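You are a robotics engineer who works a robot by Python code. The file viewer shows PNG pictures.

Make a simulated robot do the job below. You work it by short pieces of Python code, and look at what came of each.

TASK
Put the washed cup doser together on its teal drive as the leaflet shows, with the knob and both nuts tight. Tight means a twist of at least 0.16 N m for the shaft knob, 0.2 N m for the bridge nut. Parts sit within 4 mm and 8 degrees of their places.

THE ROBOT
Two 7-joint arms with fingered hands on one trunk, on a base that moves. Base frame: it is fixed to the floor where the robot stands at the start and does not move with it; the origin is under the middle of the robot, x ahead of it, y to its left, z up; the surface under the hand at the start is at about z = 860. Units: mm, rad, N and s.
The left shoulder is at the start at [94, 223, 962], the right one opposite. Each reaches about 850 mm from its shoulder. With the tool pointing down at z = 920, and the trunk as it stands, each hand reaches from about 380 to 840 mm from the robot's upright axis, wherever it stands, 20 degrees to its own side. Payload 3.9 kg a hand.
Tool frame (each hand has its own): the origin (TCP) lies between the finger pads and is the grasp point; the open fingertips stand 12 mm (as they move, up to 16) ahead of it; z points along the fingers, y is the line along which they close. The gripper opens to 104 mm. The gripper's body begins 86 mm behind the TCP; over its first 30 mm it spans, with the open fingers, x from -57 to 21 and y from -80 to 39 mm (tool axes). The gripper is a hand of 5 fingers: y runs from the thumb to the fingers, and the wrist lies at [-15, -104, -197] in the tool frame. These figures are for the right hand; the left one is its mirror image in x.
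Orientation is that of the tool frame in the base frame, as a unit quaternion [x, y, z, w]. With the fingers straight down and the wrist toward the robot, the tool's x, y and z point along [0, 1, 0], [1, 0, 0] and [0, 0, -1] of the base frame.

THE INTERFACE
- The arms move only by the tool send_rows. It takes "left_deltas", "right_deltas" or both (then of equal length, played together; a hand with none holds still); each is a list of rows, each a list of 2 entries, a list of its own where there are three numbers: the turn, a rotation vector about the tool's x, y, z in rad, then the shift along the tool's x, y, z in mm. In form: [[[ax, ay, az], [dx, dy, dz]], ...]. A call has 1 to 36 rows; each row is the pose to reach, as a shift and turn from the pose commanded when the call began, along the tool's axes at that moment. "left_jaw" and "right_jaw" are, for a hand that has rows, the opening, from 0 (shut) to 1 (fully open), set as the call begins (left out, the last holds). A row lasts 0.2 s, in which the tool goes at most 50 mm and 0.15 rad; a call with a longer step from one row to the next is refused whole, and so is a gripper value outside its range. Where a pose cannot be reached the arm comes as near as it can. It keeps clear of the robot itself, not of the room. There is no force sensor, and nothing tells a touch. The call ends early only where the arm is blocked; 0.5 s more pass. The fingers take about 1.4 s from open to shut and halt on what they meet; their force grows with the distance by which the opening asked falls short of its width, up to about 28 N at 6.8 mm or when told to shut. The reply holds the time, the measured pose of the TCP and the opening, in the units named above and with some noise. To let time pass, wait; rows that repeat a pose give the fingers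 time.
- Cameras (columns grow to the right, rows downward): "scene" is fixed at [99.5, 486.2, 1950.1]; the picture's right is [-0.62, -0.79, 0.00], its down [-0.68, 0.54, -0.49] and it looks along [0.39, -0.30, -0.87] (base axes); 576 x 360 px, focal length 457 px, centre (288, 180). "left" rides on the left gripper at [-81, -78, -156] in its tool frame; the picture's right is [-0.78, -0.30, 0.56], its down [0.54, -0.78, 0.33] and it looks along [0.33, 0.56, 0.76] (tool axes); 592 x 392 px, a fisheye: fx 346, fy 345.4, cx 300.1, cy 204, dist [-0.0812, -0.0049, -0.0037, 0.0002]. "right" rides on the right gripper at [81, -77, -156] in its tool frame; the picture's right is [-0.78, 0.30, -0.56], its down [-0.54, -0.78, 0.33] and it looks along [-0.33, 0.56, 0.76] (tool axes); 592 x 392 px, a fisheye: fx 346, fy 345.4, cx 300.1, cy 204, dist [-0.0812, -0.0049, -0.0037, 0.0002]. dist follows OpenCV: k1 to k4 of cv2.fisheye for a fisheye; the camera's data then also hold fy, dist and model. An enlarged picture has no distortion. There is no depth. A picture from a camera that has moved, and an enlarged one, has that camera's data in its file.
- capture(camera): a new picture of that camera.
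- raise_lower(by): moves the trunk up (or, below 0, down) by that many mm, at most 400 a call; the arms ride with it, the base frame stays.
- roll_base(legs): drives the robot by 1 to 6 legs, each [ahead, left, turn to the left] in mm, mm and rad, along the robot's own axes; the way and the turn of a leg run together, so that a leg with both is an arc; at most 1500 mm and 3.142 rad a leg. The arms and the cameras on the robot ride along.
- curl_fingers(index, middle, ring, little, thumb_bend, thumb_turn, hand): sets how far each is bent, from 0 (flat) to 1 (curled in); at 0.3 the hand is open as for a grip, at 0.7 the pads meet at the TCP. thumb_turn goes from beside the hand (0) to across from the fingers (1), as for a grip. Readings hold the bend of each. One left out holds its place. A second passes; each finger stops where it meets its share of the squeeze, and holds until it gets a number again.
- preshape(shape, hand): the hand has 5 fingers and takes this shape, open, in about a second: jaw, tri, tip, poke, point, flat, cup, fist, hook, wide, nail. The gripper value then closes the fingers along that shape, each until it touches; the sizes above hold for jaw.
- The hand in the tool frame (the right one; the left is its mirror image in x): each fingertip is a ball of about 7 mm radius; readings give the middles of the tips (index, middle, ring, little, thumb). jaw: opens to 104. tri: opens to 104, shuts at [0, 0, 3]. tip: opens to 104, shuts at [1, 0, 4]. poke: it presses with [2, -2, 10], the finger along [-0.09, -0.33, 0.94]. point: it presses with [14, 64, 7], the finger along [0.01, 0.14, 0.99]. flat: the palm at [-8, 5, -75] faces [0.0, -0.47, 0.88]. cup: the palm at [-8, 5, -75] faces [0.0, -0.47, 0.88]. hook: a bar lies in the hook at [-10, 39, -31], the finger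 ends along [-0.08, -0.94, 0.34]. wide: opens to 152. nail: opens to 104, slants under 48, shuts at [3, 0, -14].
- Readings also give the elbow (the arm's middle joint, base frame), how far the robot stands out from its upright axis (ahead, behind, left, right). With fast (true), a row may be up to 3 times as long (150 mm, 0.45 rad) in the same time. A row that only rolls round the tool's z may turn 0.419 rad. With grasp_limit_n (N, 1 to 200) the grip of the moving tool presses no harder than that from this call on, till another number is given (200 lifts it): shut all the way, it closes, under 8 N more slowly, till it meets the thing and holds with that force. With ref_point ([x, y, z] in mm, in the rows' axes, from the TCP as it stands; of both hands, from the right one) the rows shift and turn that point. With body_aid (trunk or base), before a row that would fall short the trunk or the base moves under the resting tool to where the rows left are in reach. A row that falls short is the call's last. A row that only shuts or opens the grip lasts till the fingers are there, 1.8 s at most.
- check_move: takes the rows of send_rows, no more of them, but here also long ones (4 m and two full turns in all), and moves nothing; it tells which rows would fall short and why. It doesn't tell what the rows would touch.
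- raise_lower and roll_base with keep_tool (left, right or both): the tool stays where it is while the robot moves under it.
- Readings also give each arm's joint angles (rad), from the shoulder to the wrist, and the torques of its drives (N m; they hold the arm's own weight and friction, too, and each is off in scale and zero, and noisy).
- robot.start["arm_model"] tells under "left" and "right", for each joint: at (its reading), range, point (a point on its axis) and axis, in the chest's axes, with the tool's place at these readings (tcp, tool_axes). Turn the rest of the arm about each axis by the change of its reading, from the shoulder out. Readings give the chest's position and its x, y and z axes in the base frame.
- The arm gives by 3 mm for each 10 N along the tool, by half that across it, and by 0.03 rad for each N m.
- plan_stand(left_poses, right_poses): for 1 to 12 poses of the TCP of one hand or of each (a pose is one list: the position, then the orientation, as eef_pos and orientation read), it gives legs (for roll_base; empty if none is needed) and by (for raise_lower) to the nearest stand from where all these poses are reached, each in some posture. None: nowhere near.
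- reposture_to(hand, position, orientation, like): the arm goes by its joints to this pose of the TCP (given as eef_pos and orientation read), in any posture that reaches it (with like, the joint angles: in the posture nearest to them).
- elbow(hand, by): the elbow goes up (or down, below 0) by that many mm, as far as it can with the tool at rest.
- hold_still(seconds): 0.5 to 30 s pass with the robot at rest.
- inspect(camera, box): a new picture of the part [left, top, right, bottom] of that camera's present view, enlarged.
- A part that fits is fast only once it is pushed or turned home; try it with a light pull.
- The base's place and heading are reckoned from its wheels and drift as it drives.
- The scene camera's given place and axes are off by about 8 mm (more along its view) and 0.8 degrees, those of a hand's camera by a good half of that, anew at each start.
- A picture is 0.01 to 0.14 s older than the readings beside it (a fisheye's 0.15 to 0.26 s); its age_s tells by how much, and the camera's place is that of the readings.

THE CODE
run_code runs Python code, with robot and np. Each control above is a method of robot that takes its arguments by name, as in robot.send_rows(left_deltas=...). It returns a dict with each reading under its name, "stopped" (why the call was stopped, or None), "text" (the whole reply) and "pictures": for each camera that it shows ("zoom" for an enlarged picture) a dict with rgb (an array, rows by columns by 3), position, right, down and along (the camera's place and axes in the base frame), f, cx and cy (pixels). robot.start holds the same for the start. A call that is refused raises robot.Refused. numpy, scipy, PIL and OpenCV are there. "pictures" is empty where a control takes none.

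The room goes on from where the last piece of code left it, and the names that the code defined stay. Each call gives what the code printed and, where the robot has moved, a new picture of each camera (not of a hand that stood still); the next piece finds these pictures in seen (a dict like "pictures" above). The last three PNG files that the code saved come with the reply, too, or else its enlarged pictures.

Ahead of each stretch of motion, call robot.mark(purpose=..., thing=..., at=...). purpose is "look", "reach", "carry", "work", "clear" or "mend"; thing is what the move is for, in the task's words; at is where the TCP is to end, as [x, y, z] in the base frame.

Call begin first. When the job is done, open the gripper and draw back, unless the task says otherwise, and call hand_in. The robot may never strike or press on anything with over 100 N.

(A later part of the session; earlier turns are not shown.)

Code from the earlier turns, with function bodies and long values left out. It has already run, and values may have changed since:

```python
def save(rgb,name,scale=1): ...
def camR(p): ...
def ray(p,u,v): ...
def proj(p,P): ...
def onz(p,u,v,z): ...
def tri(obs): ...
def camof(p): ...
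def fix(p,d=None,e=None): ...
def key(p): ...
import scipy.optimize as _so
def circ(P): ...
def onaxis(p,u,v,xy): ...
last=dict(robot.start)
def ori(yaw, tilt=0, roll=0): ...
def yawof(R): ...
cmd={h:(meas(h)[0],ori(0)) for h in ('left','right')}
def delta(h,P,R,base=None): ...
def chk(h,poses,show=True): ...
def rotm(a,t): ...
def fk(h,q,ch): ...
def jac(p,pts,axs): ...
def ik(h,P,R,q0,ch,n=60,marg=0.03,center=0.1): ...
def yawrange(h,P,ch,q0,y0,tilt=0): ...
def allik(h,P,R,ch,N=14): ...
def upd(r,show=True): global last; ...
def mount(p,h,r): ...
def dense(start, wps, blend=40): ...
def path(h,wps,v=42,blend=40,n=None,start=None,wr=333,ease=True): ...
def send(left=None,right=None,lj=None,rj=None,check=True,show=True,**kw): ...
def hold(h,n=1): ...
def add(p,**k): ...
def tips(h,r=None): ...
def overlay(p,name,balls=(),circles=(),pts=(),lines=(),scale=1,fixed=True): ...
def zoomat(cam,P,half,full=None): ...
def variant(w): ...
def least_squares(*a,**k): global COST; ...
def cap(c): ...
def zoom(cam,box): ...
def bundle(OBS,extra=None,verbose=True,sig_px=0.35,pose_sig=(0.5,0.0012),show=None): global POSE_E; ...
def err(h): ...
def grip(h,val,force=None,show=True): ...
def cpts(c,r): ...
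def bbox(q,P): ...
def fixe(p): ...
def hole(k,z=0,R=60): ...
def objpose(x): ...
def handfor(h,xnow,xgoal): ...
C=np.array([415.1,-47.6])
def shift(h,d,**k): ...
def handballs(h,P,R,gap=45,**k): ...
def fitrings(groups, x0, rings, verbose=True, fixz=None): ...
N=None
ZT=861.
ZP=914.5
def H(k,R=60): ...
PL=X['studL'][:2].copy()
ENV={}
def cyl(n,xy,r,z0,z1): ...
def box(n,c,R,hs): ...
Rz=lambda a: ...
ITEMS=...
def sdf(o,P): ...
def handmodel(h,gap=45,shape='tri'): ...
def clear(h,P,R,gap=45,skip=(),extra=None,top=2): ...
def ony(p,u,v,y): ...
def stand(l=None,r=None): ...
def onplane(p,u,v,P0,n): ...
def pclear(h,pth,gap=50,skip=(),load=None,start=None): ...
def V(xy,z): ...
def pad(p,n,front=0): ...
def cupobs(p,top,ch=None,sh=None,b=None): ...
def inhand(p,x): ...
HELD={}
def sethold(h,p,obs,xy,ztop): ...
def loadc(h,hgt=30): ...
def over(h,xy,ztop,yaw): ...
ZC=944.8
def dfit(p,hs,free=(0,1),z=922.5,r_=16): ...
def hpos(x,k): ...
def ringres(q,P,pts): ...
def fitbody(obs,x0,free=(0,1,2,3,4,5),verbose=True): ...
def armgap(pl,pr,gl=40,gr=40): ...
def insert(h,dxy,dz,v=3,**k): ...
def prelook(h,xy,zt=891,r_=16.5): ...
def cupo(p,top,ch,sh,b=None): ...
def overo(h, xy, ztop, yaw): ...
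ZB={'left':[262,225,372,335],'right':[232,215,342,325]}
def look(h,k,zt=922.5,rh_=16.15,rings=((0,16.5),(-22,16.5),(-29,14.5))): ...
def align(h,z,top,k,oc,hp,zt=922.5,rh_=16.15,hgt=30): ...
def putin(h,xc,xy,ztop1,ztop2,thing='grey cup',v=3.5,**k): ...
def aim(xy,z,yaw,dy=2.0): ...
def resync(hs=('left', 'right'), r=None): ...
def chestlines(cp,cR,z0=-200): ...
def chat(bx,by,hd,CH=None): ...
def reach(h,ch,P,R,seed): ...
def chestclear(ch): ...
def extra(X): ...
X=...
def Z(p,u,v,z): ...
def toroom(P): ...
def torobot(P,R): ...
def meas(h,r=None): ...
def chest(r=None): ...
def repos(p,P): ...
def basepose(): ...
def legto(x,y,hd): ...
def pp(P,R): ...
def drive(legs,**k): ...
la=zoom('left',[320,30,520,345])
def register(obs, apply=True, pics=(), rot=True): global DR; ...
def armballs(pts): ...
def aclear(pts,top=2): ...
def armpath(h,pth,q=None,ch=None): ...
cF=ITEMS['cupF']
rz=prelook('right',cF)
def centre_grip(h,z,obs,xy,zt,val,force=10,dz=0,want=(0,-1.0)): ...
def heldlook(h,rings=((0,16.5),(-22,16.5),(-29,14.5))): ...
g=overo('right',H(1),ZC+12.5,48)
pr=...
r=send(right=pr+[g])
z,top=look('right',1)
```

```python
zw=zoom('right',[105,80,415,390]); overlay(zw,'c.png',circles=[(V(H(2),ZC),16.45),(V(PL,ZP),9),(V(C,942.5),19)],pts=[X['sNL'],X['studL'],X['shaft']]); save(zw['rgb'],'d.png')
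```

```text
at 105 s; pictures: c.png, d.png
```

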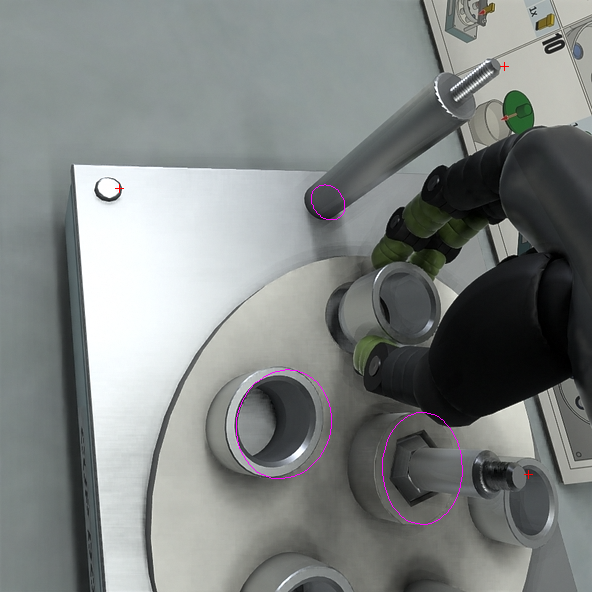

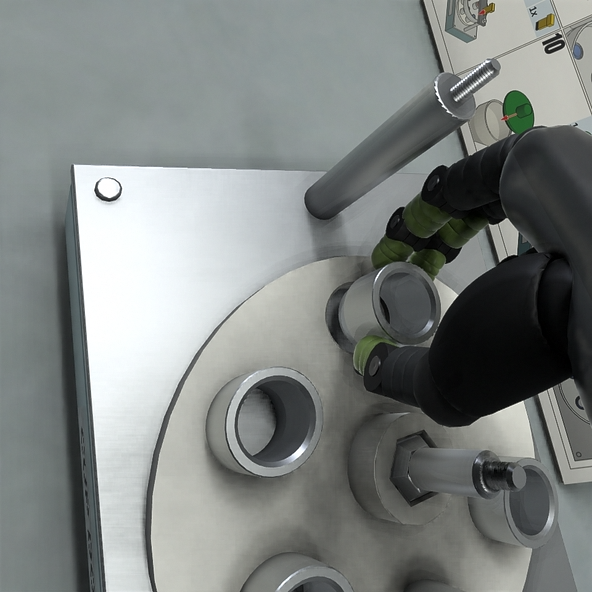

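```python
def resect(obs,rs=0.002):
    # obs: (pic, point or (centre,radius), uv | bbox | list of points); all pictures from one camera pose
    k=key(obs[0][0])
    def res(e,parts=False):
        out=[]
        for p,m,b in obs:
            q=fix(p,e=e); sc_=q['f']/346*0.35
            if isinstance(m,tuple):
                P=cpts(*m)
                if isinstance(b[0],tuple): o=ringres(q,P,b)
                else: o=np.nan_to_num(bbox(q,P)-np.array([np.nan if t is None else t for t in b],float))
            else: o=proj(q,m)-b
            out.append(o if parts else o/max(sc_,1.0))
        return out if parts else np.concatenate(out+[e[:3]/4,e[3:]/rs])
    s=_so.least_squares(res,np.zeros(6),x_scale=[1,1,1,.003,.003,.003],loss='soft_l1',f_scale=2)
    POSE_E[k]=s.x; print('camera offset',camR(obs[0][0])@s.x[:3],np.degrees(camR(obs[0][0])@s.x[3:]),[np.round(a).astype(int).tolist() for a in res(s.x,True)])
    return camR(obs[0][0])@s.x[:3]
hp=[(139,275),(160,200),(205,163),(238,156),(155,345),(200,395),(232,408)]
off=resect([(zw,X['sNL'],(108,188)),(zw,X['studL'],(494,66)),(zw,X['shaft'],(518,476)),(zw,(V(H(2),ZC),16.45),[225,323,367,477]),(z,(V(H(1),922.5),16.15),hp)])
oc=cupo(z,[(302,210),(325,125),(405,85),(500,140),(541,250),(505,350),(440,380),(335,315)],[(327,200),(410,110),(526,250),(440,352)],[(202,250),(215,190),(222,330)],[(186,265),(198,215),(205,335)])
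xc,xh,b=align('right',z,top+off,1,oc,hp)
```

```text
camera offset [ 2.52 -1.14  1.64] [-0.06  0.15  0.02] [[5, -1], [1, -1], [1, -3], [2, 0, 1, 0], [-3, -2, -1, 0, -1, -1, -3]]
fit [420.5   12.16 922.5    0.     0.     0.  ] res [[-1, 0, 0, 0, 1, 0, -1]]
fit [422.62  11.48 957.04  -0.12   0.6    0.  ] res [[0, 2, 1, -1, 0, -1, 2, 0], [-2, -3, 1, -1], [0, 0, -1], [1, 0, 0]]
bottom [422.31  11.42 927.04] hole [420.5   12.16] corr [-1.81  0.74] expected top z 957.1
at 105 s; pictures: none, as the robot has not moved
```

```python
r=putin('right',xc,xh[:2],956,946)
z=zoom('right',ZB['right'])
```

```text
clock 106.2 stopped None base [130.8, -185.7, 0.422] chest [142.3, -182.7, 1083.6]
left [ 480.99  391.08 1180.  ] err [-5.26 -0.21  2.8 ] [-0.21 -0.46  0.32] gap 45.3 q [ 2.1   0.9  -1.17  1.26 -1.78  1.72 -2.83]
right [418.1   14.23 938.3 ] err [-0.27  0.49 -1.44] [-0.26 -0.09  0.46] gap 28.3 q [ 1.9   0.22 -1.51  2.23  1.13 -1.57  1.61]
at 106 s; pictures: scene, right, 296_zoom.png
```

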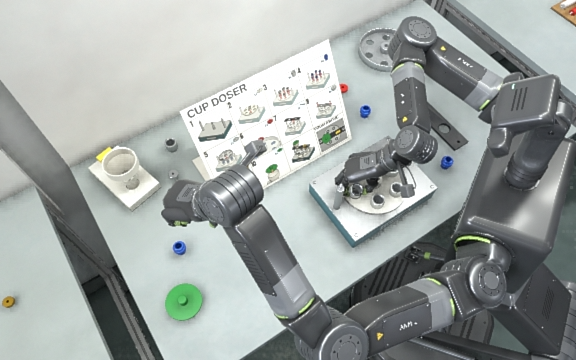

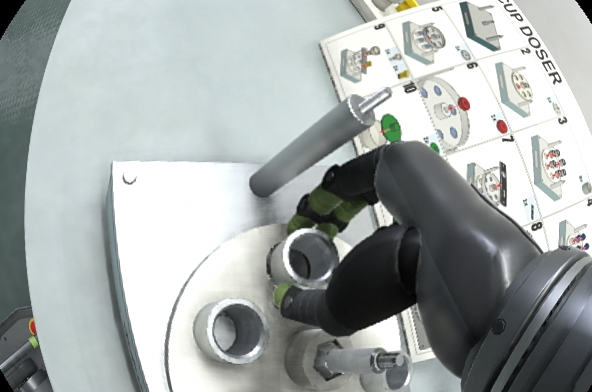

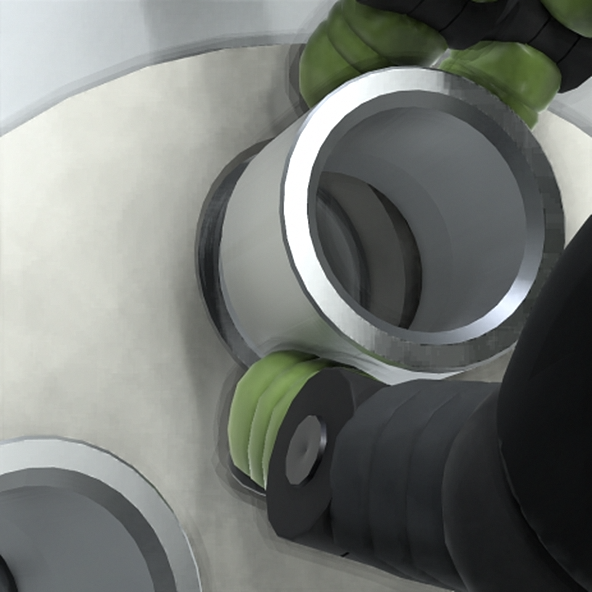

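```python
zw=zoom('right',[105,80,415,390])
hp=[(195,255),(215,185),(265,140),(210,320),(245,368)]
oc=cupo(z,[(281,215),(305,120),(405,67),(520,115),(565,235),(520,340),(440,372),(320,310)],[(307,210),(415,90),(545,230),(430,345)],[(220,255),(240,185),(280,135),(235,320),(258,358)])+[(z,(0,0,-30),12.4,[(423,275),(405,215),(370,183),(410,328)])]
xc,xh,b=align('right',z,z['tcp']+[0,0,10],1,oc,hp); print(inhand(z,xc),z['tcp'],last['right_fingertips'])
s2_=zoomat('scene',V(H(1),935),18)
```

```text
fit [418.61  13.52 922.5    0.     0.     0.  ] res [[1, -2, 0, 0, -1]]
fit [413.29  14.3  953.39  -3.72 -12.45   0.  ] res [[1, 1, -1, 3, 0, -1, 0, -1], [0, -1, 0, 0], [-1, -5, 1, 1, 4], [-1, 1, 0, -1]]
bottom [419.75  12.37 924.16] hole [418.61  13.52] corr [-1.14  1.15] expected top z 949.1
(array([  4.23,  -3.03, -14.36]), array([ 0.19, -0.09, -0.98])) [418.65  13.75 939.11] [[8.0, 18.2, 3.0], [-8.2, 20.3, 3.1], [-24.8, -5.2, -64.0], [-35.5, -6.3, -69.7], [0.0, -22.9, 3.1]]
at 106 s; pictures: 298_zoom.png, 300_zoom.png
```

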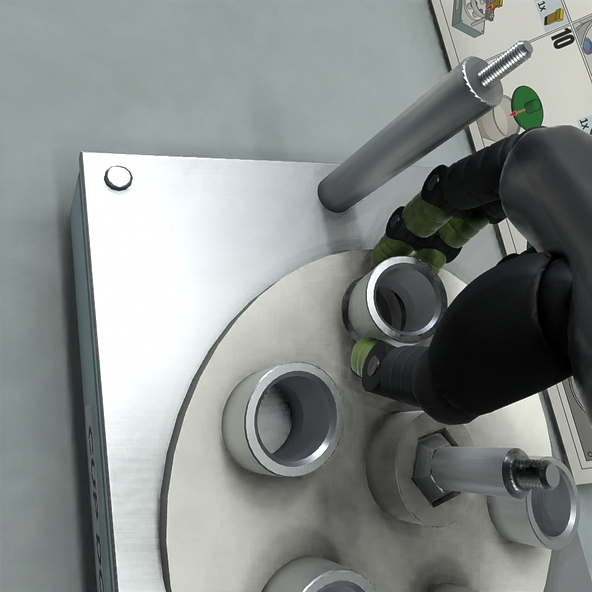

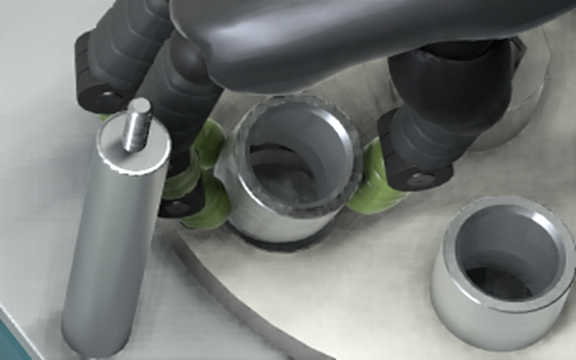

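```python
off=resect([(zw,X['sNL'],(118,178)),(zw,X['studL'],(525,48)),(zw,X['shaft'],(553,475)),(zw,(V(H(2),ZC),16.45),[245,342,363,476]),(z,(V(H(1),922.5),16.15),hp)])
xs,_=fitbody([(s2_,(0,0,-0.3),16.45,[457,576,196,313])],[*H(2),ZC,0,0,0],free=(0,1)); print(H(2))
oo=[(s2_,(0,0,-0.3),16.45,[240,362,94,218]),(s2_,(0,0,-22),16.5,[N,N,N,243])]
xc2,Rc=fitbody(oc+oo,[*H(1),950,0,0,0],free=range(5)); print('bottom',xc2[:3]+Rc.apply([0,0,-30]),H(1))
xc1,Rc=fitbody(oc,[*H(1),950,0,0,0],free=range(5)); print('bottom',xc1[:3]+Rc.apply([0,0,-30]))
```

```text
camera offset [ 1.83 -1.41  1.43] [ 0.02  0.18 -0.  ] [[6, -1], [2, -1], [-1, -3], [2, 2, 1, 1], [-2, -3, 1, -2, -3]]
fit [365.76 -14.09 944.8    0.     0.     0.  ] res [[-7, 7, 0, 0]]
[365.87 -13.3 ]
fit [415.38  12.95 953.56  -3.62 -12.3    0.  ] res [[2, 2, 0, 3, 1, 0, 1, 0], [0, 0, 1, 1], [0, -4, 1, 2, 5], [-1, 1, 0, -1], [2, 9, 2, 4], [0, 0, 0, 2]]
bottom [421.76  11.07 924.31] [420.19  12.18]
fit [414.67  12.94 954.46  -3.7  -12.26   0.  ] res [[1, 1, -1, 3, 0, -1, 0, -1], [0, -1, 0, 0], [-1, -5, 1, 1, 4], [-1, 1, 0, -1]]
bottom [421.03  11.01 925.2 ]
at 106 s; pictures: none, as the robot has not moved
```

```python
xn=(xc1+xc2)/2; Po,Ro=objpose(xn); bot=Po+Ro.apply([0,0,-30]); print(bot)
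xg=np.array([0,0,0,-1.5,-5,0]); Rg=objpose(xg)[1]; xg[:3]=V(H(1),bot[2]-0.5)-Rg.apply([0,0,-30])
w=handfor('right',xn,xg); print(w[0]-cmd['right'][0],clear('right',*w,44,skip=('disc','drive')))
robot.mark(purpose='mend',thing='grey cup',at=w[0].tolist())
r=send(right=path('right',[w],n=3),show=False)
z=zoom('right',ZB['right'])
```

```text
[421.4   11.04 924.76]
[ 0.73  0.57 -0.15] [(8.9, 'c2'), (9.6, 'postL')]
at 107 s; pictures: scene, right, 303_zoom.png
```

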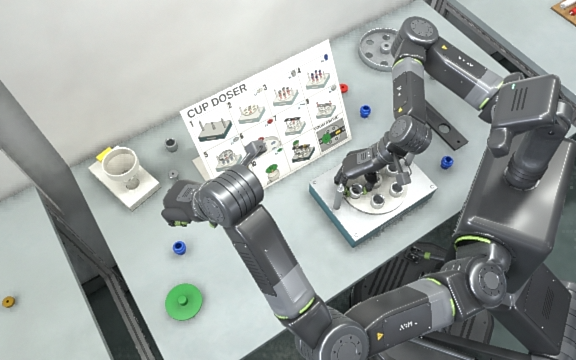

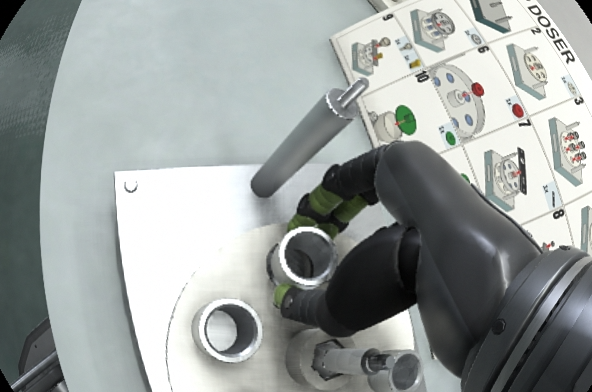

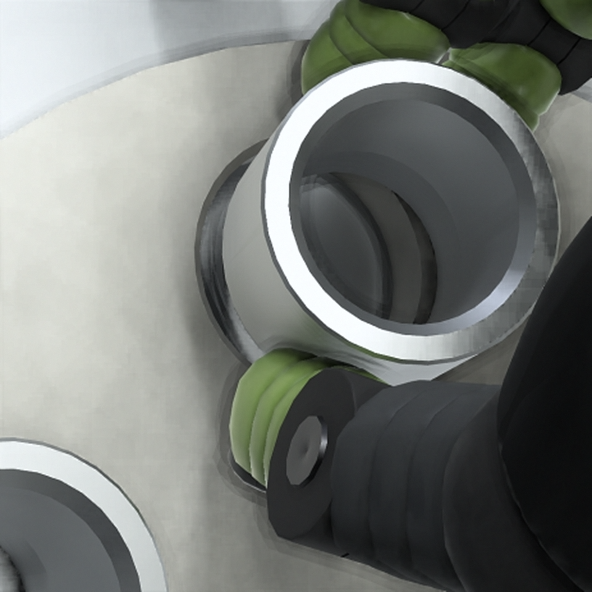

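```python
hp=[(194,255),(215,183),(268,139),(208,318),(248,368)]
oc=cupo(z,[(261,200),(290,110),(400,58),(510,110),(561,225),(520,320),(430,365),(310,305)],[(289,200),(410,82),(537,225),(425,337)],[(222,255),(240,185),(238,320),(258,352)])+[(z,(0,0,-30),12.4,[(438,275),(420,220),(390,190),(428,322)])]
hp2=hp+[(391,280),(372,215),(330,176),(388,318)]
xh,_=fitbody([(z,(0,0,0),16.15,hp2)],[*H(1),922.5,0,0,0],free=(0,1,2))
xc,xh,b=align('right',z,z['tcp']+[0,0,10],1,oc,hp); print(inhand(z,xc),z['tcp'],last['right_fingertips'],err('right'),tips('right'))
s2_=zoomat('scene',V(H(1),935),18); lo=zoomat('left',V(H(1),935),20)
```

```text
fit [433.65  16.51 883.75   0.     0.     0.  ] res [[-4, 5, 21, -4, 2, -1, -2, -4, 3]]
fit [417.05  13.77 922.5    0.     0.     0.  ] res [[0, -1, 0, 1, -1]]
fit [413.58  14.61 953.5   -5.51  -9.96   0.  ] res [[2, 2, 2, -1, 2, -2, 3, -5], [-1, 0, 0, 1], [-2, -3, 0, 2], [0, 0, 0, -1]]
bottom [418.76  11.75 924.09] hole [417.05  13.77] corr [-1.72  2.02] expected top z 948.4
(array([  6.17,  -3.06, -14.43]), array([ 0.3 , -0.09, -0.95])) [418.56  13.31 938.36] [[7.9, 17.6, 4.1], [-8.2, 20.3, 3.1], [-25.0, -4.7, -64.9], [-37.3, -4.4, -71.0], [0.3, -22.2, 4.0]] [-0.1   0.03 -1.39] [[ 424.36   32.87  934.14]
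 [ 438.18   24.17  933.27]
 [ 441.67   -8.13 1000.17]
 [ 451.66  -16.28 1004.89]
 [ 403.61   -1.91  935.32]]
at 107 s; pictures: 306_zoom.png, 308_zoom.png
```

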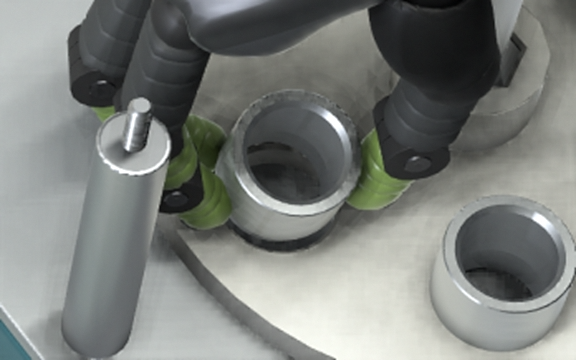

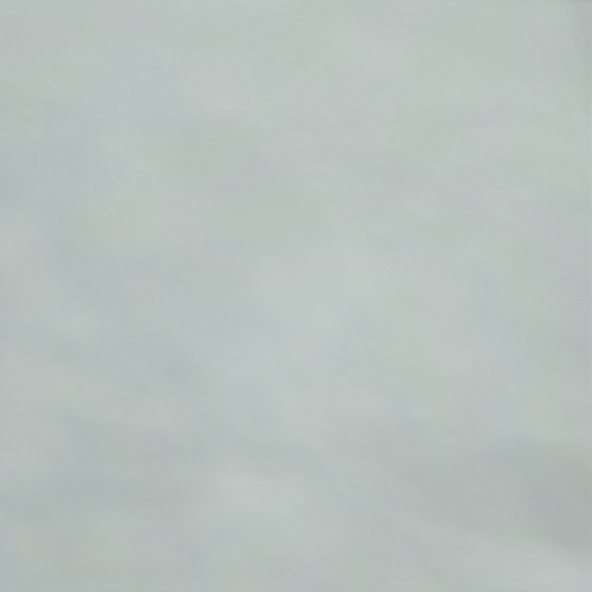

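```python
p0,R0_=cmd['right']; d=np.array([-1.8,2.1,0])
r=send(right=[(p0+[0,0,3],R0_),(p0+d+[0,0,3],R0_),(p0+d+[0,0,3],R0_),(p0+d+[0,0,0.5],R0_),(p0+d+[0,0,-2],R0_),(p0+d+[0,0,-2],R0_)],show=False); print(err('right'))
z=zoom('right',ZB['right']); s2_=zoomat('scene',V(H(1),935),18)
```

```text
[0.3  0.03 0.51]
at 109 s; pictures: scene, right, 311_zoom.png, 313_zoom.png
```

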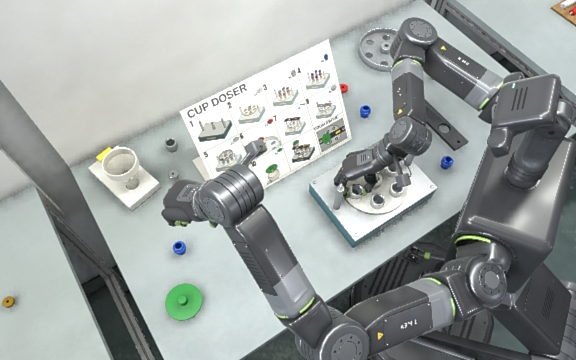

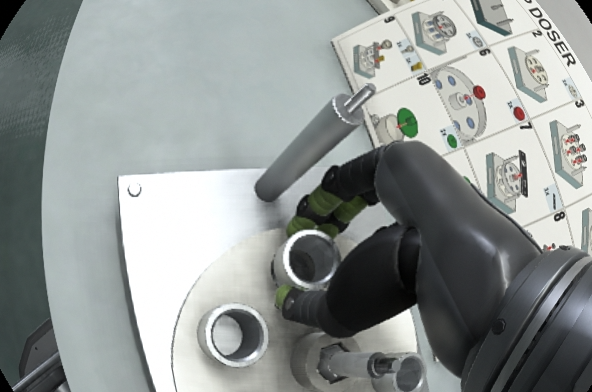

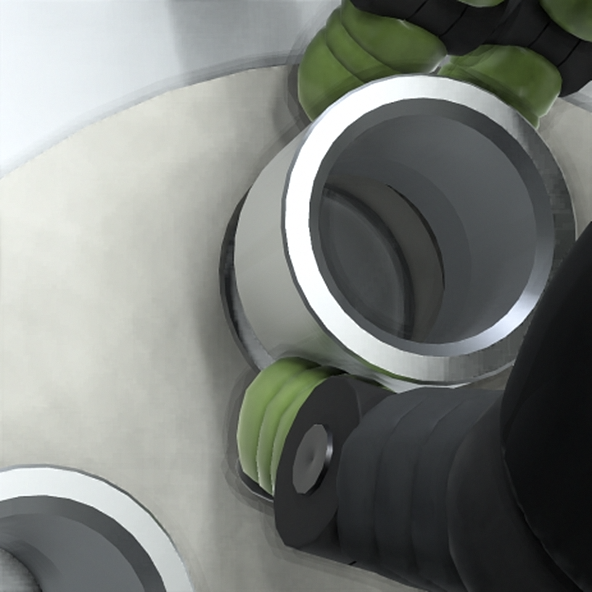

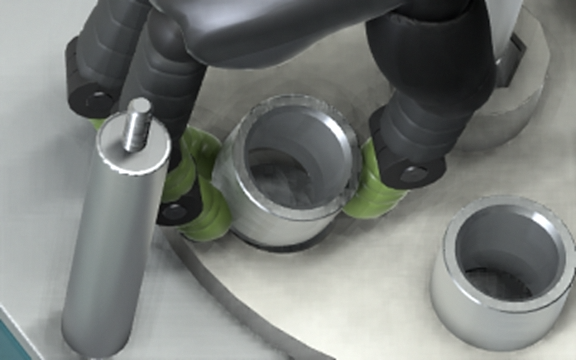

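```python
r=grip('right',0.43,show=False)
z=zoom('right',ZB['right']); s2_=zoomat('scene',V(H(1),935),18)
```

```text
at 111 s; pictures: scene, right, 316_zoom.png, 318_zoom.png
```

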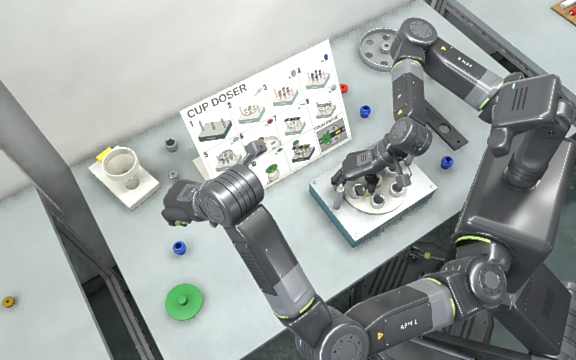

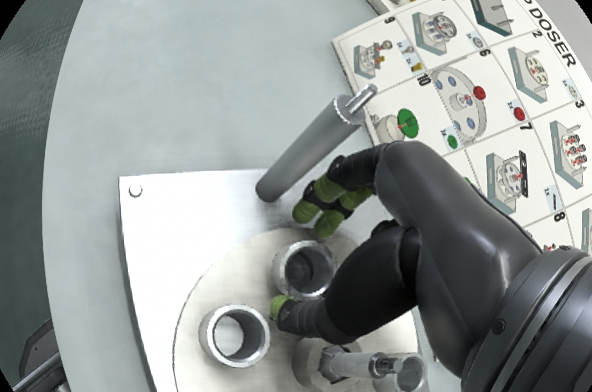

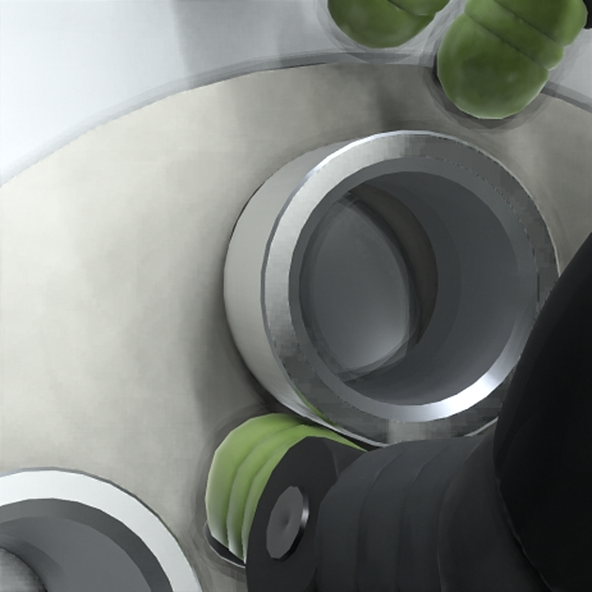

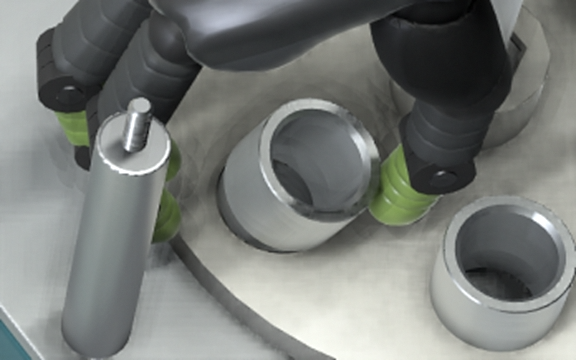

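```python
zw=zoom('right',[105,80,415,390])
oc=cupo(z,[(261,285),(290,185),(410,130),(520,180),(560,275),(400,440),(295,395)],[(290,290),(410,157),(543,290),(410,422)],[(223,290),(255,190),(300,155),(240,355)])+[(z,(0,0,-30),12.4,[(438,280),(415,210),(370,183),(425,335)])]
xc,Rc=fitbody(oc,[*H(1),950,0,0,0],free=range(5)); print('bottom',xc[:3]+Rc.apply([0,0,-30]),H(1),tips('right')[[0,1,4]],z['tcp'])
xs,Rs=fitbody([(s2_,(0,0,-0.3),16.45,[258,381,97,222]),(s2_,(0,0,-22),16.5,[222,N,N,250])],xc,free=(0,1,3,4)); print('bottom',xs[:3]+Rs.apply([0,0,-30]))
```

```text
fit [409.94   9.31 951.81   8.45 -15.27   0.  ] res [[1, 6, 0, 0, 0, -7, 4], [-2, -2, 5, 0], [-1, 1, 0, 0], [-2, 1, -1, 0]]
bottom [417.82  13.66 923.19] [420.19  12.18] [[432.26  44.46 934.03]
 [444.27  34.71 933.66]
 [397.9   -6.4  936.75]] [416.8   16.1  938.94]
fit [413.73   9.81 951.81   8.09 -16.34   0.  ] res [[0, -2, 1, 0], [1, 0, 0, -1]]
bottom [422.15  13.97 923.32]
at 111 s; pictures: 320_zoom.png
```

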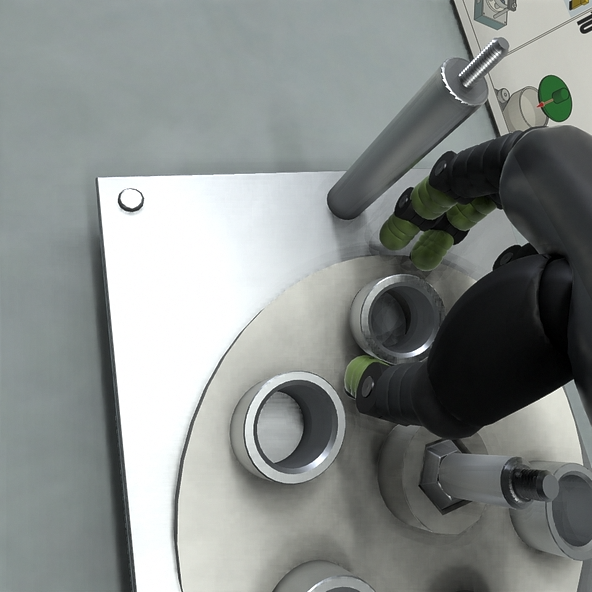

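```python
p0,R0_=cmd['right']; d=np.array([-8.2,-5.7,0])
robot.mark(purpose='mend',thing='grey cup',at=(p0+d).tolist())
r=send(right=[(p0+d*t,R0_) for t in (0.4,0.7,0.9,1,1)],rj=0.337,show=False); print(err('right'),r['right_finger_gap'])
z=zoom('right',ZB['right']); s2_=zoomat('scene',V(H(1),935),18)
```

```text
[ 0.6   0.92 -1.09] 34.3
at 112 s; pictures: scene, right, 323_zoom.png, 325_zoom.png
```

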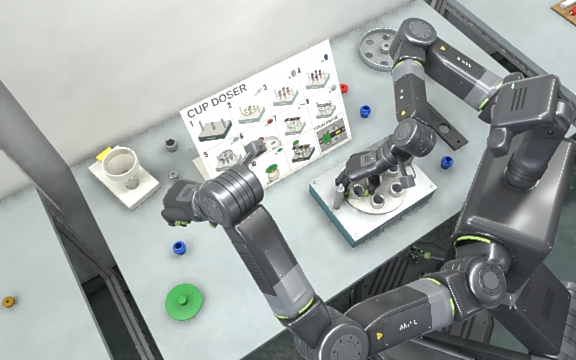

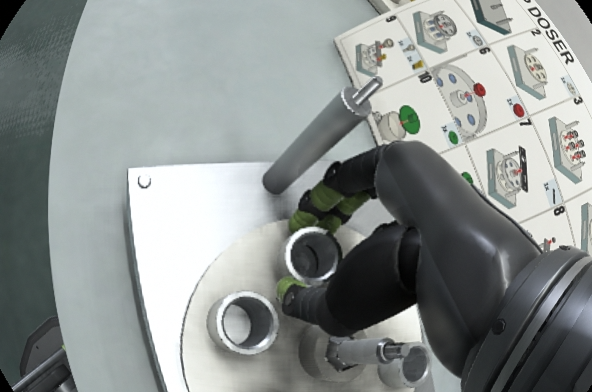

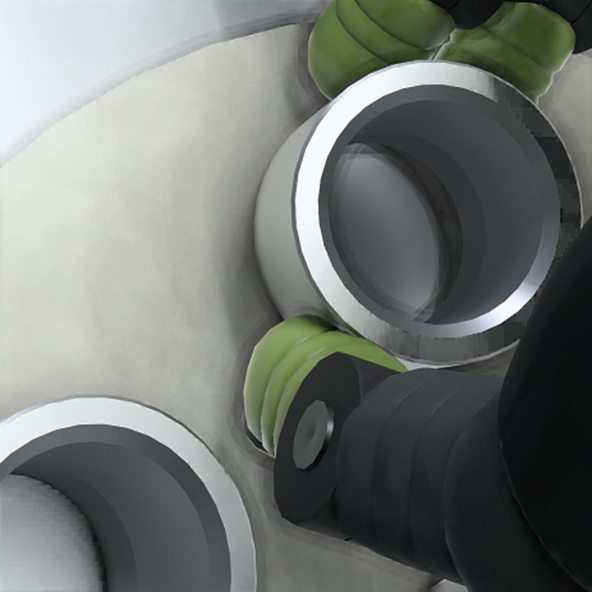

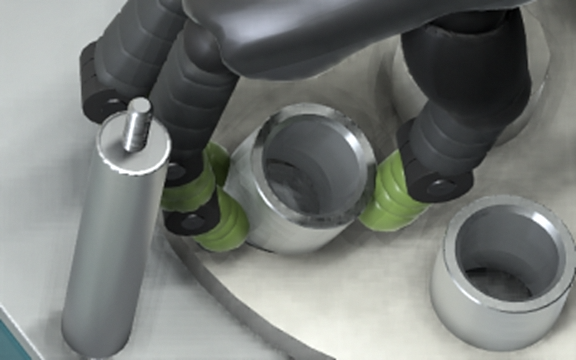

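```python
p1=cmd['right'][0]; d=np.array([8.2,4.5,1.5])
r=send(right=[(p1+d*t,R0_) for t in (0.3,0.6,0.85,1,1)],rj=0.41,show=False); print(err('right'),r['right_finger_gap'])
z=zoom('right',ZB['right']); s2_=zoomat('scene',V(H(1),935),18)
```

```text
[ 0.3  -0.37 -1.69] 40.9
at 114 s; pictures: scene, right, 329_zoom.png, 331_zoom.png
```

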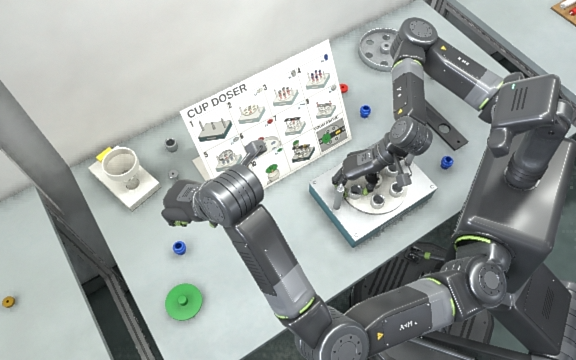

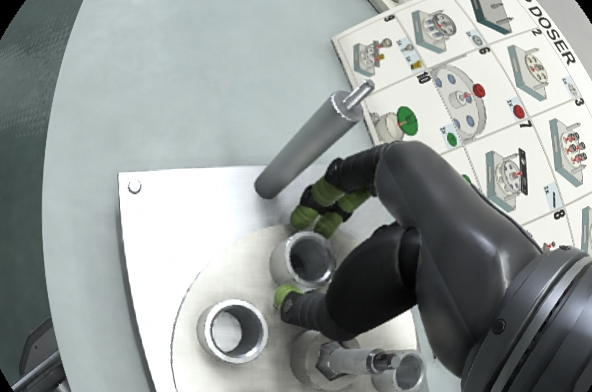

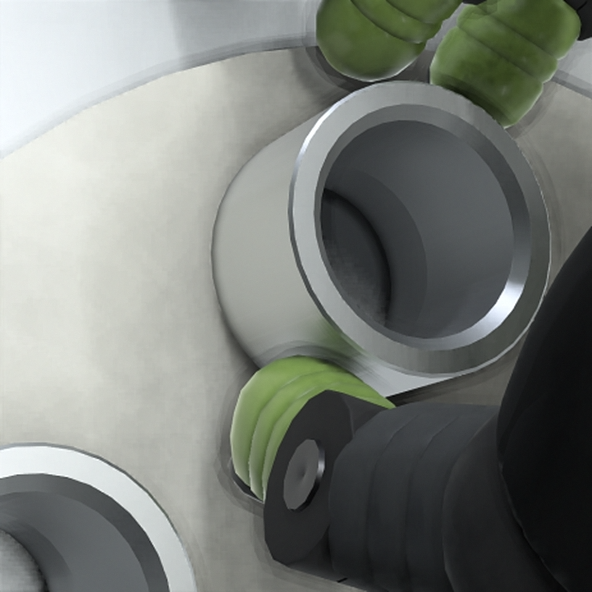

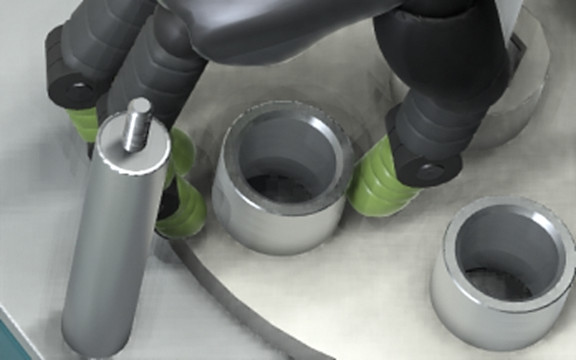

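```python
zw=zoom('right',[105,80,415,390])
oc=cupo(z,[(288,210),(315,120),(405,80),(505,135),(551,250),(515,340),(440,376),(325,315)],[(314,205),(412,106),(532,245),(440,350)],[(211,255),(235,180),(280,138),(230,335),(258,368)])
xc,Rc=fitbody(oc,[*H(1),945,0,0,0],free=range(5)); print(z['given']-z['position'])
xs,_=fitbody([(s2_,(0,0,-0.3),16.45,[224,353,99,216]),(s2_,(0,0,-22),16.5,[214,N,N,255])],[*H(1),ZC,0,0,0],free=(0,1)); print(H(1))
```

```text
fit [416.08  13.48 946.71  -0.76   0.09   0.  ] res [[0, 3, 1, -2, 1, -1, 1, 0], [-2, -3, 1, 0], [-1, -2, 3, 2, 0]]
[-0.8  -0.63  0.65]
fit [421.23  12.03 944.8    0.     0.     0.  ] res [[0, 1, 2, -1], [-1, 0, 0, 0]]
[420.19  12.18]
at 114 s; pictures: 333_zoom.png
```

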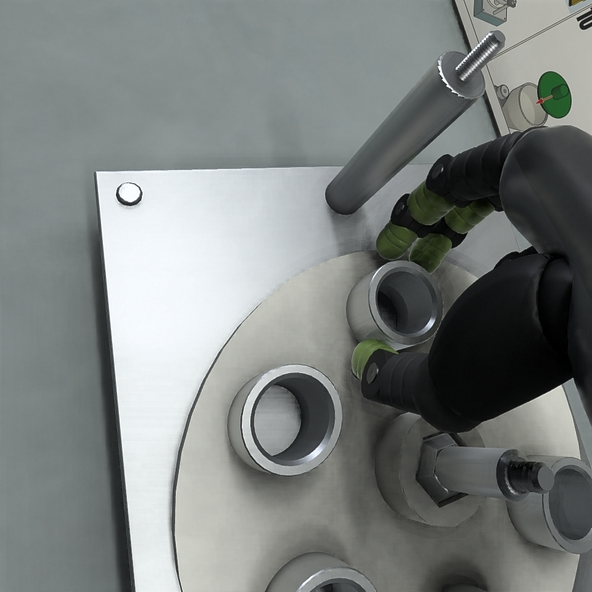

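```python
off=resect([(zw,X['sNL'],(129,193)),(zw,X['studL'],(498,38)),(zw,X['shaft'],(547,479)),(zw,(V(H(2),ZC),16.45),[241,342,364,475])])
xc,Rc=fitbody(oc,[*H(1),945,0,0,0],free=range(5))
xc,Rc=fitbody([(zw,(0,0,-0.3),16.45,[241,342,364,475])],[*H(2),945,0,0,0],free=range(3))
cyl('c1',H(1),16.5,ZP,945)
RR=cap('right'); print('table edge',[Z(RR,u,v,ZT)[:2] for u,v in [(95,0),(55,110),(43,220),(45,300)]],[Z(la,u,v,ZT)[:2] for u,v in [(66,590),(90,370),(110,195)]])
sc=zoom('scene',[330,200,576,360])
```

```text
camera offset [ 3.13 -0.8   0.67] [ 0.02 -0.   -0.05] [[2, -1], [1, -1], [-2, -3], [0, -1, 3, 3]]
fit [419.23  12.64 947.39  -0.74   0.09   0.  ] res [[0, 3, 1, -2, 1, -1, 1, 0], [-2, -3, 1, 0], [-1, -2, 3, 2, 0]]
fit [365.96 -12.36 946.09   0.     0.     0.  ] res [[0, 0, 0, 0]]
table edge [array([297.89, 361.34]), array([270.4, 192.2]), array([258.43,  92.6 ]), array([248.96,  33.2 ])] [array([375.54, 603.  ]), array([623.99, 583.04]), array([885.64, 560.45])]
at 114 s; pictures: 335_zoom.png
```

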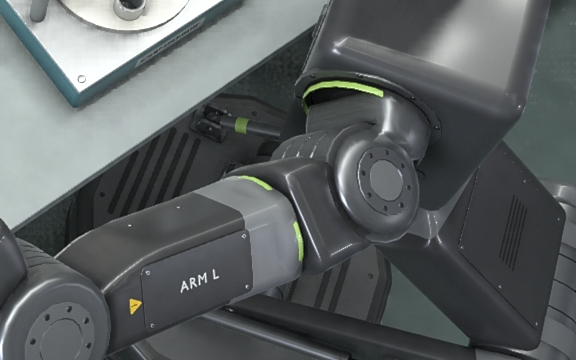

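```python
def cupo(p,top,ch,sh,b=None,s=1.012):
    o=[(p,(0,0,-0.3),16.45*s,top),(p,(0,0,0),13.8*s,ch),(p,(0,0,-22),16.5*s,sh)]
    if b: o.append((p,(0,0,-29),14.5*s,b))
    return o
ENV['table']=('box',np.array([597,-45,ZT-20.]),Rz(-4.9),np.array([350,630,20.]))
def swivel(h,q,P,R,ch,step=0.12,n=9):
    out=[]
    q,e,pts=ik(h,P,R,q,ch,n=40)
    if e>2: return []
    out.append((q,pts))
    for s in (1,-1):
        qq=q.copy(); prev=None
        for i in range(n):
            p,T_,pts,axs=fk(h,qq,ch); nv=np.linalg.svd(jac(p,pts,axs)*np.array([1,1,1,300,300,300])[:,None])[2][-1]
            nv=nv*(s*np.sign(nv[2]) if prev is None else np.sign(nv@prev)); prev=nv
            q2,e,pts=ik(h,P,R,qq+step*2*nv,ch,n=10,center=0)
            if e>2 or np.abs(q2-qq).max()<0.03: break
            qq=q2; out.append((qq,pts))
    return out
for n in ('cupA','b6','b5'):
    sk=('table','cupA')+(('b6',) if n!='cupA' else ())+((n,))
    print(n,[(y,clear('left',V(ITEMS[n],886),ori(y),46,skip=sk)[0]) for y in range(-140,-39,10)])
qLf=[2.0,0.9,-1.3,1.5,1.5,-1.3,0.0]
for st in [(165,200,-45),(170,250,-45),(170,250,-58),(165,200,-62),(175,300,-55)]:
    ch=chat(*st); print(st,chestclear(ch)[0],ch[0]+ch[1]@[39,222,0])
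    for n,y in (('cupA',-60),('b6',-100),('b5',-100),('b5',-110)):
        so=swivel('left',qLf,V(ITEMS[n],886),ori(y),ch)
        print('   ',n,y,sorted([(int(p[3][2]),aclear(p,1)[0][0],aclear(p,1)[0][1][:4]) for q,p in so])[::2])
```

```text
cupA [(-140, (-31.9, 'wall')), (-130, (-19.7, 'wall')), (-120, (-5.3, 'wall')), (-110, (10.9, 'wall')), (-100, (28.3, 'funnel')), (-90, (31.6, 'funnel')), (-80, (24.9, 'funnel')), (-70, (20.8, 'funnel')), (-60, (19.4, 'funnel')), (-50, (14.8, 'leaf')), (-40, (0.5, 'leaf'))]
b6 [(-140, (-47.2, 'wall')), (-130, (-35.0, 'wall')), (-120, (-20.6, 'wall')), (-110, (-4.4, 'wall')), (-100, (13.0, 'wall')), (-90, (22.7, 'b5')), (-80, (22.7, 'wall')), (-70, (16.4, 'strut2b')), (-60, (-2.5, 'strut2b')), (-50, (-21.9, 'strut2b')), (-40, (-9.2, 'strut2b'))]
b5 [(-140, (-19.0, 'wall')), (-130, (-6.7, 'wall')), (-120, (7.7, 'wall')), (-110, (4.5, 'strut2b')), (-100, (-14.9, 'strut2b')), (-90, (-21.6, 'strut2b')), (-80, (-10.6, 'strut2b')), (-70, (-8.4, 'leaf')), (-60, (-16.4, 'strut2b')), (-50, (-33.9, 'strut2b')), (-40, (-47.3, 'strut2b'))]
(165, 200, -45) [(23, 'table'), (103, 'drive'), (163, 'postL')] [ 359.62  319.62 1075.75]
    cupA -60 [(1012, 23, 'funn'), (1038, 30, 'funn'), (1057, 34, 'funn'), (1070, 35, 'funn'), (1082, 35, 'funn'), (1095, 35, 'funn'), (1114, 35, 'funn'), (1146, 35, 'funn'), (1188, 35, 'funn')]
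    b6 -100 [(932, 8, 'leaf'), (948, 11, 'wall'), (980, 11, 'wall'), (1014, 11, 'wall'), (1043, 11, 'wall'), (1067, 11, 'wall'), (1089, 11, 'wall'), (1114, 11, 'wall'), (1142, 11, 'wall')]
    b5 -100 [(910, -43, 'leaf'), (927, -6, 'leaf'), (961, 10, 'leaf'), (999, 13, 'leaf'), (1034, 12, 'leaf'), (1064, 9, 'leaf'), (1093, 6, 'leaf'), (1122, 0, 'leaf'), (1155, -8, 'leaf')]
    b5 -110 [(929, -32, 'leaf'), (947, -5, 'leaf'), (979, 10, 'leaf'), (1015, 13, 'leaf'), (1047, 11, 'leaf'), (1078, 6, 'leaf'), (1107, 0, 'leaf'), (1139, -9, 'leaf'), (1164, -17, 'leaf')]
(170, 250, -45) [(23, 'table'), (134, 'drive'), (193, 'postL')] [ 364.62  369.62 1075.75]
    cupA -60 [(1065, 35, 'funn'), (1071, 35, 'funn'), (1074, 35, 'funn'), (1077, 35, 'funn'), (1080, 35, 'funn'), (1083, 35, 'funn'), (1090, 35, 'funn'), (1112, 35, 'funn'), (1164, 35, 'funn')]
    b6 -100 [(929, 11, 'wall'), (941, 11, 'wall'), (969, 5, 'funn'), (1003, 5, 'funn'), (1036, 11, 'wall'), (1064, 11, 'wall'), (1091, 11, 'wall'), (1119, 11, 'wall'), (1149, 11, 'wall')]
    b5 -100 [(913, -43, 'leaf'), (926, -1, 'leaf'), (954, 18, 'leaf'), (991, 21, 'leaf'), (1028, 21, 'leaf'), (1062, 19, 'leaf'), (1095, 14, 'leaf'), (1128, 7, 'leaf'), (1161, -1, 'leaf')]
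    b5 -110 [(931, -30, 'leaf'), (946, 2, 'leaf'), (975, 17, 'leaf'), (1009, 22, 'leaf'), (1044, 19, 'leaf'), (1077, 15, 'leaf'), (1110, 8, 'leaf'), (1143, -2, 'leaf'), (1171, -11, 'leaf')]
(170, 250, -58) [(23, 'table'), (128, 'drive'), (174, 'postL')] [ 386.54  322.77 1075.75]
    cupA -60 [(921, -5, 'funn'), (963, 8, 'funn'), (1012, 23, 'funn'), (1057, 34, 'funn'), (1102, 35, 'funn'), (1146, 35, 'funn'), (1189, 35, 'funn'), (1224, 35, 'funn')]
    b6 -100 [(1031, 11, 'wall'), (1067, 11, 'wall'), (1074, 11, 'wall'), (1075, 11, 'wall'), (1076, 11, 'wall'), (1077, 11, 'wall'), (1077, 11, 'wall'), (1078, 11, 'wall'), (1079, 11, 'wall')]
    b5 -100 [(927, 12, 'tabl'), (975, 27, 'leaf'), (1021, 26, 'leaf'), (1047, 24, 'leaf'), (1063, 21, 'leaf'), (1074, 20, 'leaf'), (1085, 18, 'leaf'), (1097, 16, 'leaf'), (1115, 12, 'leaf')]
    b5 -110 [(921, 3, 'leaf'), (958, 22, 'wall'), (1002, 22, 'wall'), (1035, 22, 'wall'), (1056, 22, 'wall'), (1072, 21, 'leaf'), (1086, 18, 'leaf'), (1103, 15, 'leaf'), (1126, 9, 'leaf')]
(165, 200, -62) [(23, 'table'), (82, 'drive'), (127, 'studL')] [ 386.09  257.49 1075.75]
    cupA -60 [(897, -53, 'b1'), (921, -26, 'b1'), (971, 14, 'funn'), (1028, 28, 'funn'), (1087, 35, 'funn'), (1143, 35, 'funn'), (1189, 35, 'funn'), (1226, 35, 'funn')]
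    b6 -100 [(986, 11, 'wall'), (1020, 11, 'wall'), (1047, 11, 'wall'), (1070, 11, 'wall'), (1091, 11, 'wall'), (1115, 11, 'wall'), (1146, 11, 'wall'), (1182, 11, 'wall')]
    b5 -100 [(1009, 13, 'leaf'), (1034, 11, 'leaf'), (1055, 9, 'leaf'), (1069, 8, 'leaf'), (1082, 6, 'leaf'), (1096, 4, 'leaf'), (1116, 1, 'leaf'), (1148, -6, 'leaf'), (1191, -14, 'leaf')]
    b5 -110 [(1043, 12, 'leaf'), (1055, 10, 'leaf'), (1066, 9, 'leaf'), (1073, 7, 'leaf'), (1080, 6, 'leaf'), (1088, 4, 'leaf'), (1099, 2, 'leaf'), (1123, -3, 'leaf'), (1166, -15, 'leaf')]
(175, 300, -55) [(23, 'table'), (166, 'drive'), (175, 'lid')] [ 387.43  384.01 1075.75]
    cupA -60 [(965, 4, 'funn'), (996, 15, 'funn'), (1033, 28, 'funn'), (1060, 35, 'funn'), (1085, 35, 'funn'), (1112, 35, 'funn'), (1145, 35, 'funn'), (1186, 35, 'funn'), (1223, 35, 'funn')]
    b6 -100 [(923, 8, 'tabl'), (955, -10, 'funn'), (996, -10, 'funn'), (1029, 8, 'funn'), (1053, 11, 'wall'), (1071, 11, 'wall'), (1088, 11, 'wall'), (1106, 11, 'wall'), (1131, 11, 'wall')]
    b5 -100 [(905, -10, 'tabl'), (930, 14, 'tabl'), (968, 21, 'funn'), (1007, 11, 'funn'), (1040, 21, 'funn'), (1067, 28, 'leaf'), (1092, 23, 'leaf'), (1119, 18, 'leaf'), (1151, 11, 'leaf')]
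    b5 -110 [(918, -13, 'leaf'), (933, 18, 'tabl'), (965, 22, 'wall'), (1002, 12, 'funn'), (1036, 18, 'funn'), (1064, 22, 'wall'), (1092, 22, 'wall'), (1120, 19, 'leaf'), (1151, 10, 'leaf')]
at 114 s; pictures: none, as the robot has not moved
```

```python
def fromrobot(P,yaw,b=None):
    b=basepose() if b is None else b; return V(b,0)+Rz(b[2]).apply(P),ori(yaw+b[2])
p0,R0_=cmd['right']; g=fromrobot([420,-300,1110.],25)
pr=path('right',[(p0+[0,0,130],R0_),((520,-130,1095),ori(48)),g],blend=[30,60],v=45)
assert pclear('right',pr,43,skip=('c1','disc','drive'))>3
robot.mark(purpose='clear',thing='grey cup',at=g[0].tolist())
r=send(right=pr,show=False)
gl=fromrobot([265,585,1130.],0); q,e,pts=ik('left',*gl,[2.0,1.5,-1.3,1.8,1.6,-1.5,0.0],chest()); print(gl[0],q,e,pts[3])
def repost(h,P,R,like):
    Pr,Rr=torobot(P,R); r=robot.reposture_to(hand=h,position=Pr.tolist(),orientation=Rr.as_quat().tolist(),like=list(map(float,like))); cmd[h]=(np.array(P,float),R); return upd(r)
chL=chat(172,260,-55)
for n,y in (('cupA',-60),('b6',-88),('b5',-110)): print(n,ik('left',V(ITEMS[n],886),ori(y),q,chL,center=0)[0])
```

```text
right 14 rows, clear [(7.9, 'postL', 0), (8.3, 'c2', 0), (13.9, 'studL', 2), (24.6, 'shaft', 1)]
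[ 128.28  457.21 1130.  ] [ 1.47  1.92 -0.59  1.6   1.84 -1.69 -0.17] 2.8083083027547683e-13 [-133.82  278.99 1118.02]
cupA [ 1.57  1.87 -1.46  1.68  1.81 -0.93 -0.34]
b6 [ 1.5   1.52 -1.33  1.41  2.   -1.12 -0.79]
b5 [ 1.48  1.29 -1.24  1.29  2.02 -1.3  -1.02]
at 117 s; pictures: scene, right
```

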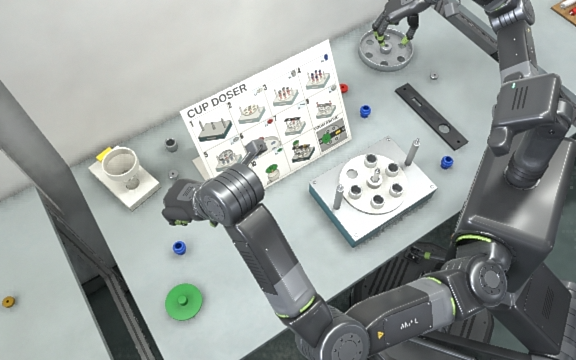

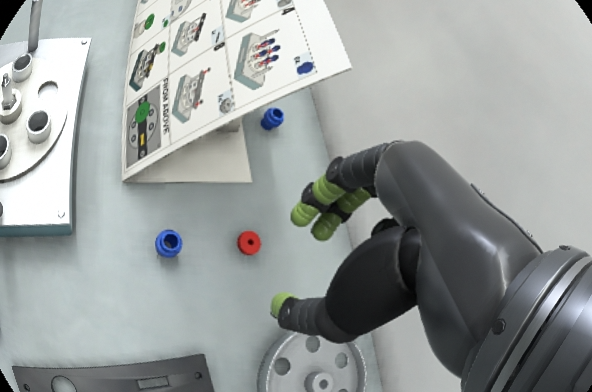

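```python
robot.mark(purpose='reach',thing='last grey cup',at=gl[0].tolist())
r=repost('left',*gl,q)
def simdrive(leg,n=12):
    b=basepose(); best={}; ch0=chest()
    body=[]
    for h in ('left','right'):
        c,r_=handballs(h,*meas(h),45); body.append((h+'hand',c,r_))
        c,r_=armballs(fk(h,last[h+'_joint angles'],ch0)[2]); body.append((h+'arm',c,r_))
    c=np.array([ch0[0]+ch0[1]@np.array([x,y,z]) for x in (100,20) for y in np.linspace(-150,150,13) for z in (-185,-100,0,80)]); body.append(('chest',c,np.zeros(len(c))))
    for t in np.linspace(0,1,n):
        th=leg[2]*t; d=np.array([leg[0],leg[1],0])*t*(1 if abs(th)<1e-6 else np.sin(th/2)/(th/2)); pos=V(b,0)+Rz(b[2]+np.degrees(th)/2).apply(d)
        for nme,c,r_ in body:
            cc=pos+Rz(np.degrees(th)).apply(c-V(b,0))
            for k,v in ENV.items():
                dd=round(float((sdf(v,cc)-r_).min())); 
                if dd<best.get((nme,k),(1e9,))[0]: best[(nme,k)]=(dd,round(t,2))
    print('end',pos,sorted((v,k) for k,v in best.items())[:6])
leg=legto(170,258,-55); print(leg); simdrive(leg)
```

```text
clock 123.3 stopped None base [130.8, -185.7, 0.422] chest [141.7, -184.3, 1081.5]
left [ 128.44  457.49 1129.8 ] err [ 0.16  0.28 -0.2 ] [-0.06 -0.1  -0.1 ] gap 45.4 q [ 1.22  2.07 -0.55  1.59  2.02 -1.51 -0.24]
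right [ 631.44 -283.39 1109.  ] err [-1.33  2.95 -1.  ] [-0.08 -0.21  0.22] gap 43.0 q [ 1.93  1.23 -1.02  1.97  1.73 -1.63  0.36]
[-82.15220328515255, 475.62371951579325, -1.3827497137126388]
end [170. 258.   0.] [((24, np.float64(0.0)), ('chest', 'table')), ((69, np.float64(0.0)), ('chest', 'b3')), ((80, np.float64(1.0)), ('lefthand', 'leaf')), ((84, np.float64(0.0)), ('chest', 'drive')), ((113, np.float64(1.0)), ('lefthand', 'wall')), ((116, np.float64(0.0)), ('righthand', 'leaf'))]
at 123 s; pictures: scene, left
```

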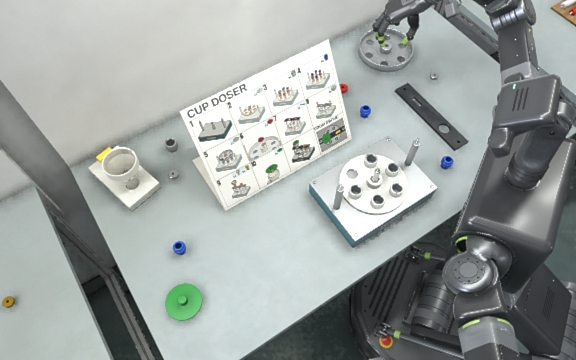

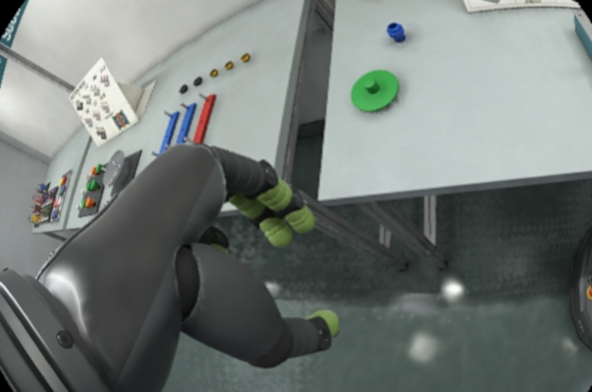

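```python
LL=cap('left'); SS=cap('scene')
print('foot',Z(LL,443,265,0),Z(LL,403,265,0),'leg top',Z(LL,365,205,820),'corner',Z(LL,320,199,ZT),Z(LL,590,172,ZT))
lq=zoom('left',[290,170,470,310]); sc=zoom('scene',[330,220,554,360])
for zz in (150,250,350):
    print(zz,[Rz(-24.2).apply(Z(SS,u,v,zz)-V(basepose(),0))[:2].round() for u,v in [(351,292),(353,320),(372,348),(392,359),(410,246),(445,246)]],[Rz(-24.2).apply(Z(LL,u,v,zz)-V(basepose(),0))[:2].round() for u,v in [(570,300),(580,335),(585,245)]])
```

```text
foot [342.41 575.87   0.  ] [362.92 739.96   0.  ] leg top [293.13 552.09 820.  ] corner [299.11 609.7  861.  ] [259.12 191.03 861.  ]
150 [array([263.,  48.]), array([212., 144.]), array([107., 206.]), array([ 26., 208.]), array([ 122., -247.]), array([  -9., -315.])] [array([105., 250.]), array([-31., 260.]), array([225., 107.])]
250 [array([262.,  80.]), array([214., 171.]), array([115., 229.]), array([ 39., 231.]), array([ 129., -198.]), array([   6., -263.])] [array([113., 273.]), array([-11., 282.]), array([222., 142.])]
350 [array([261., 112.]), array([216., 198.]), array([123., 253.]), array([ 51., 254.]), array([ 136., -150.]), array([  20., -210.])] [array([121., 295.]), array([  8., 303.]), array([219., 177.])]
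at 123 s; pictures: 343_zoom.png, 344_zoom.png
```

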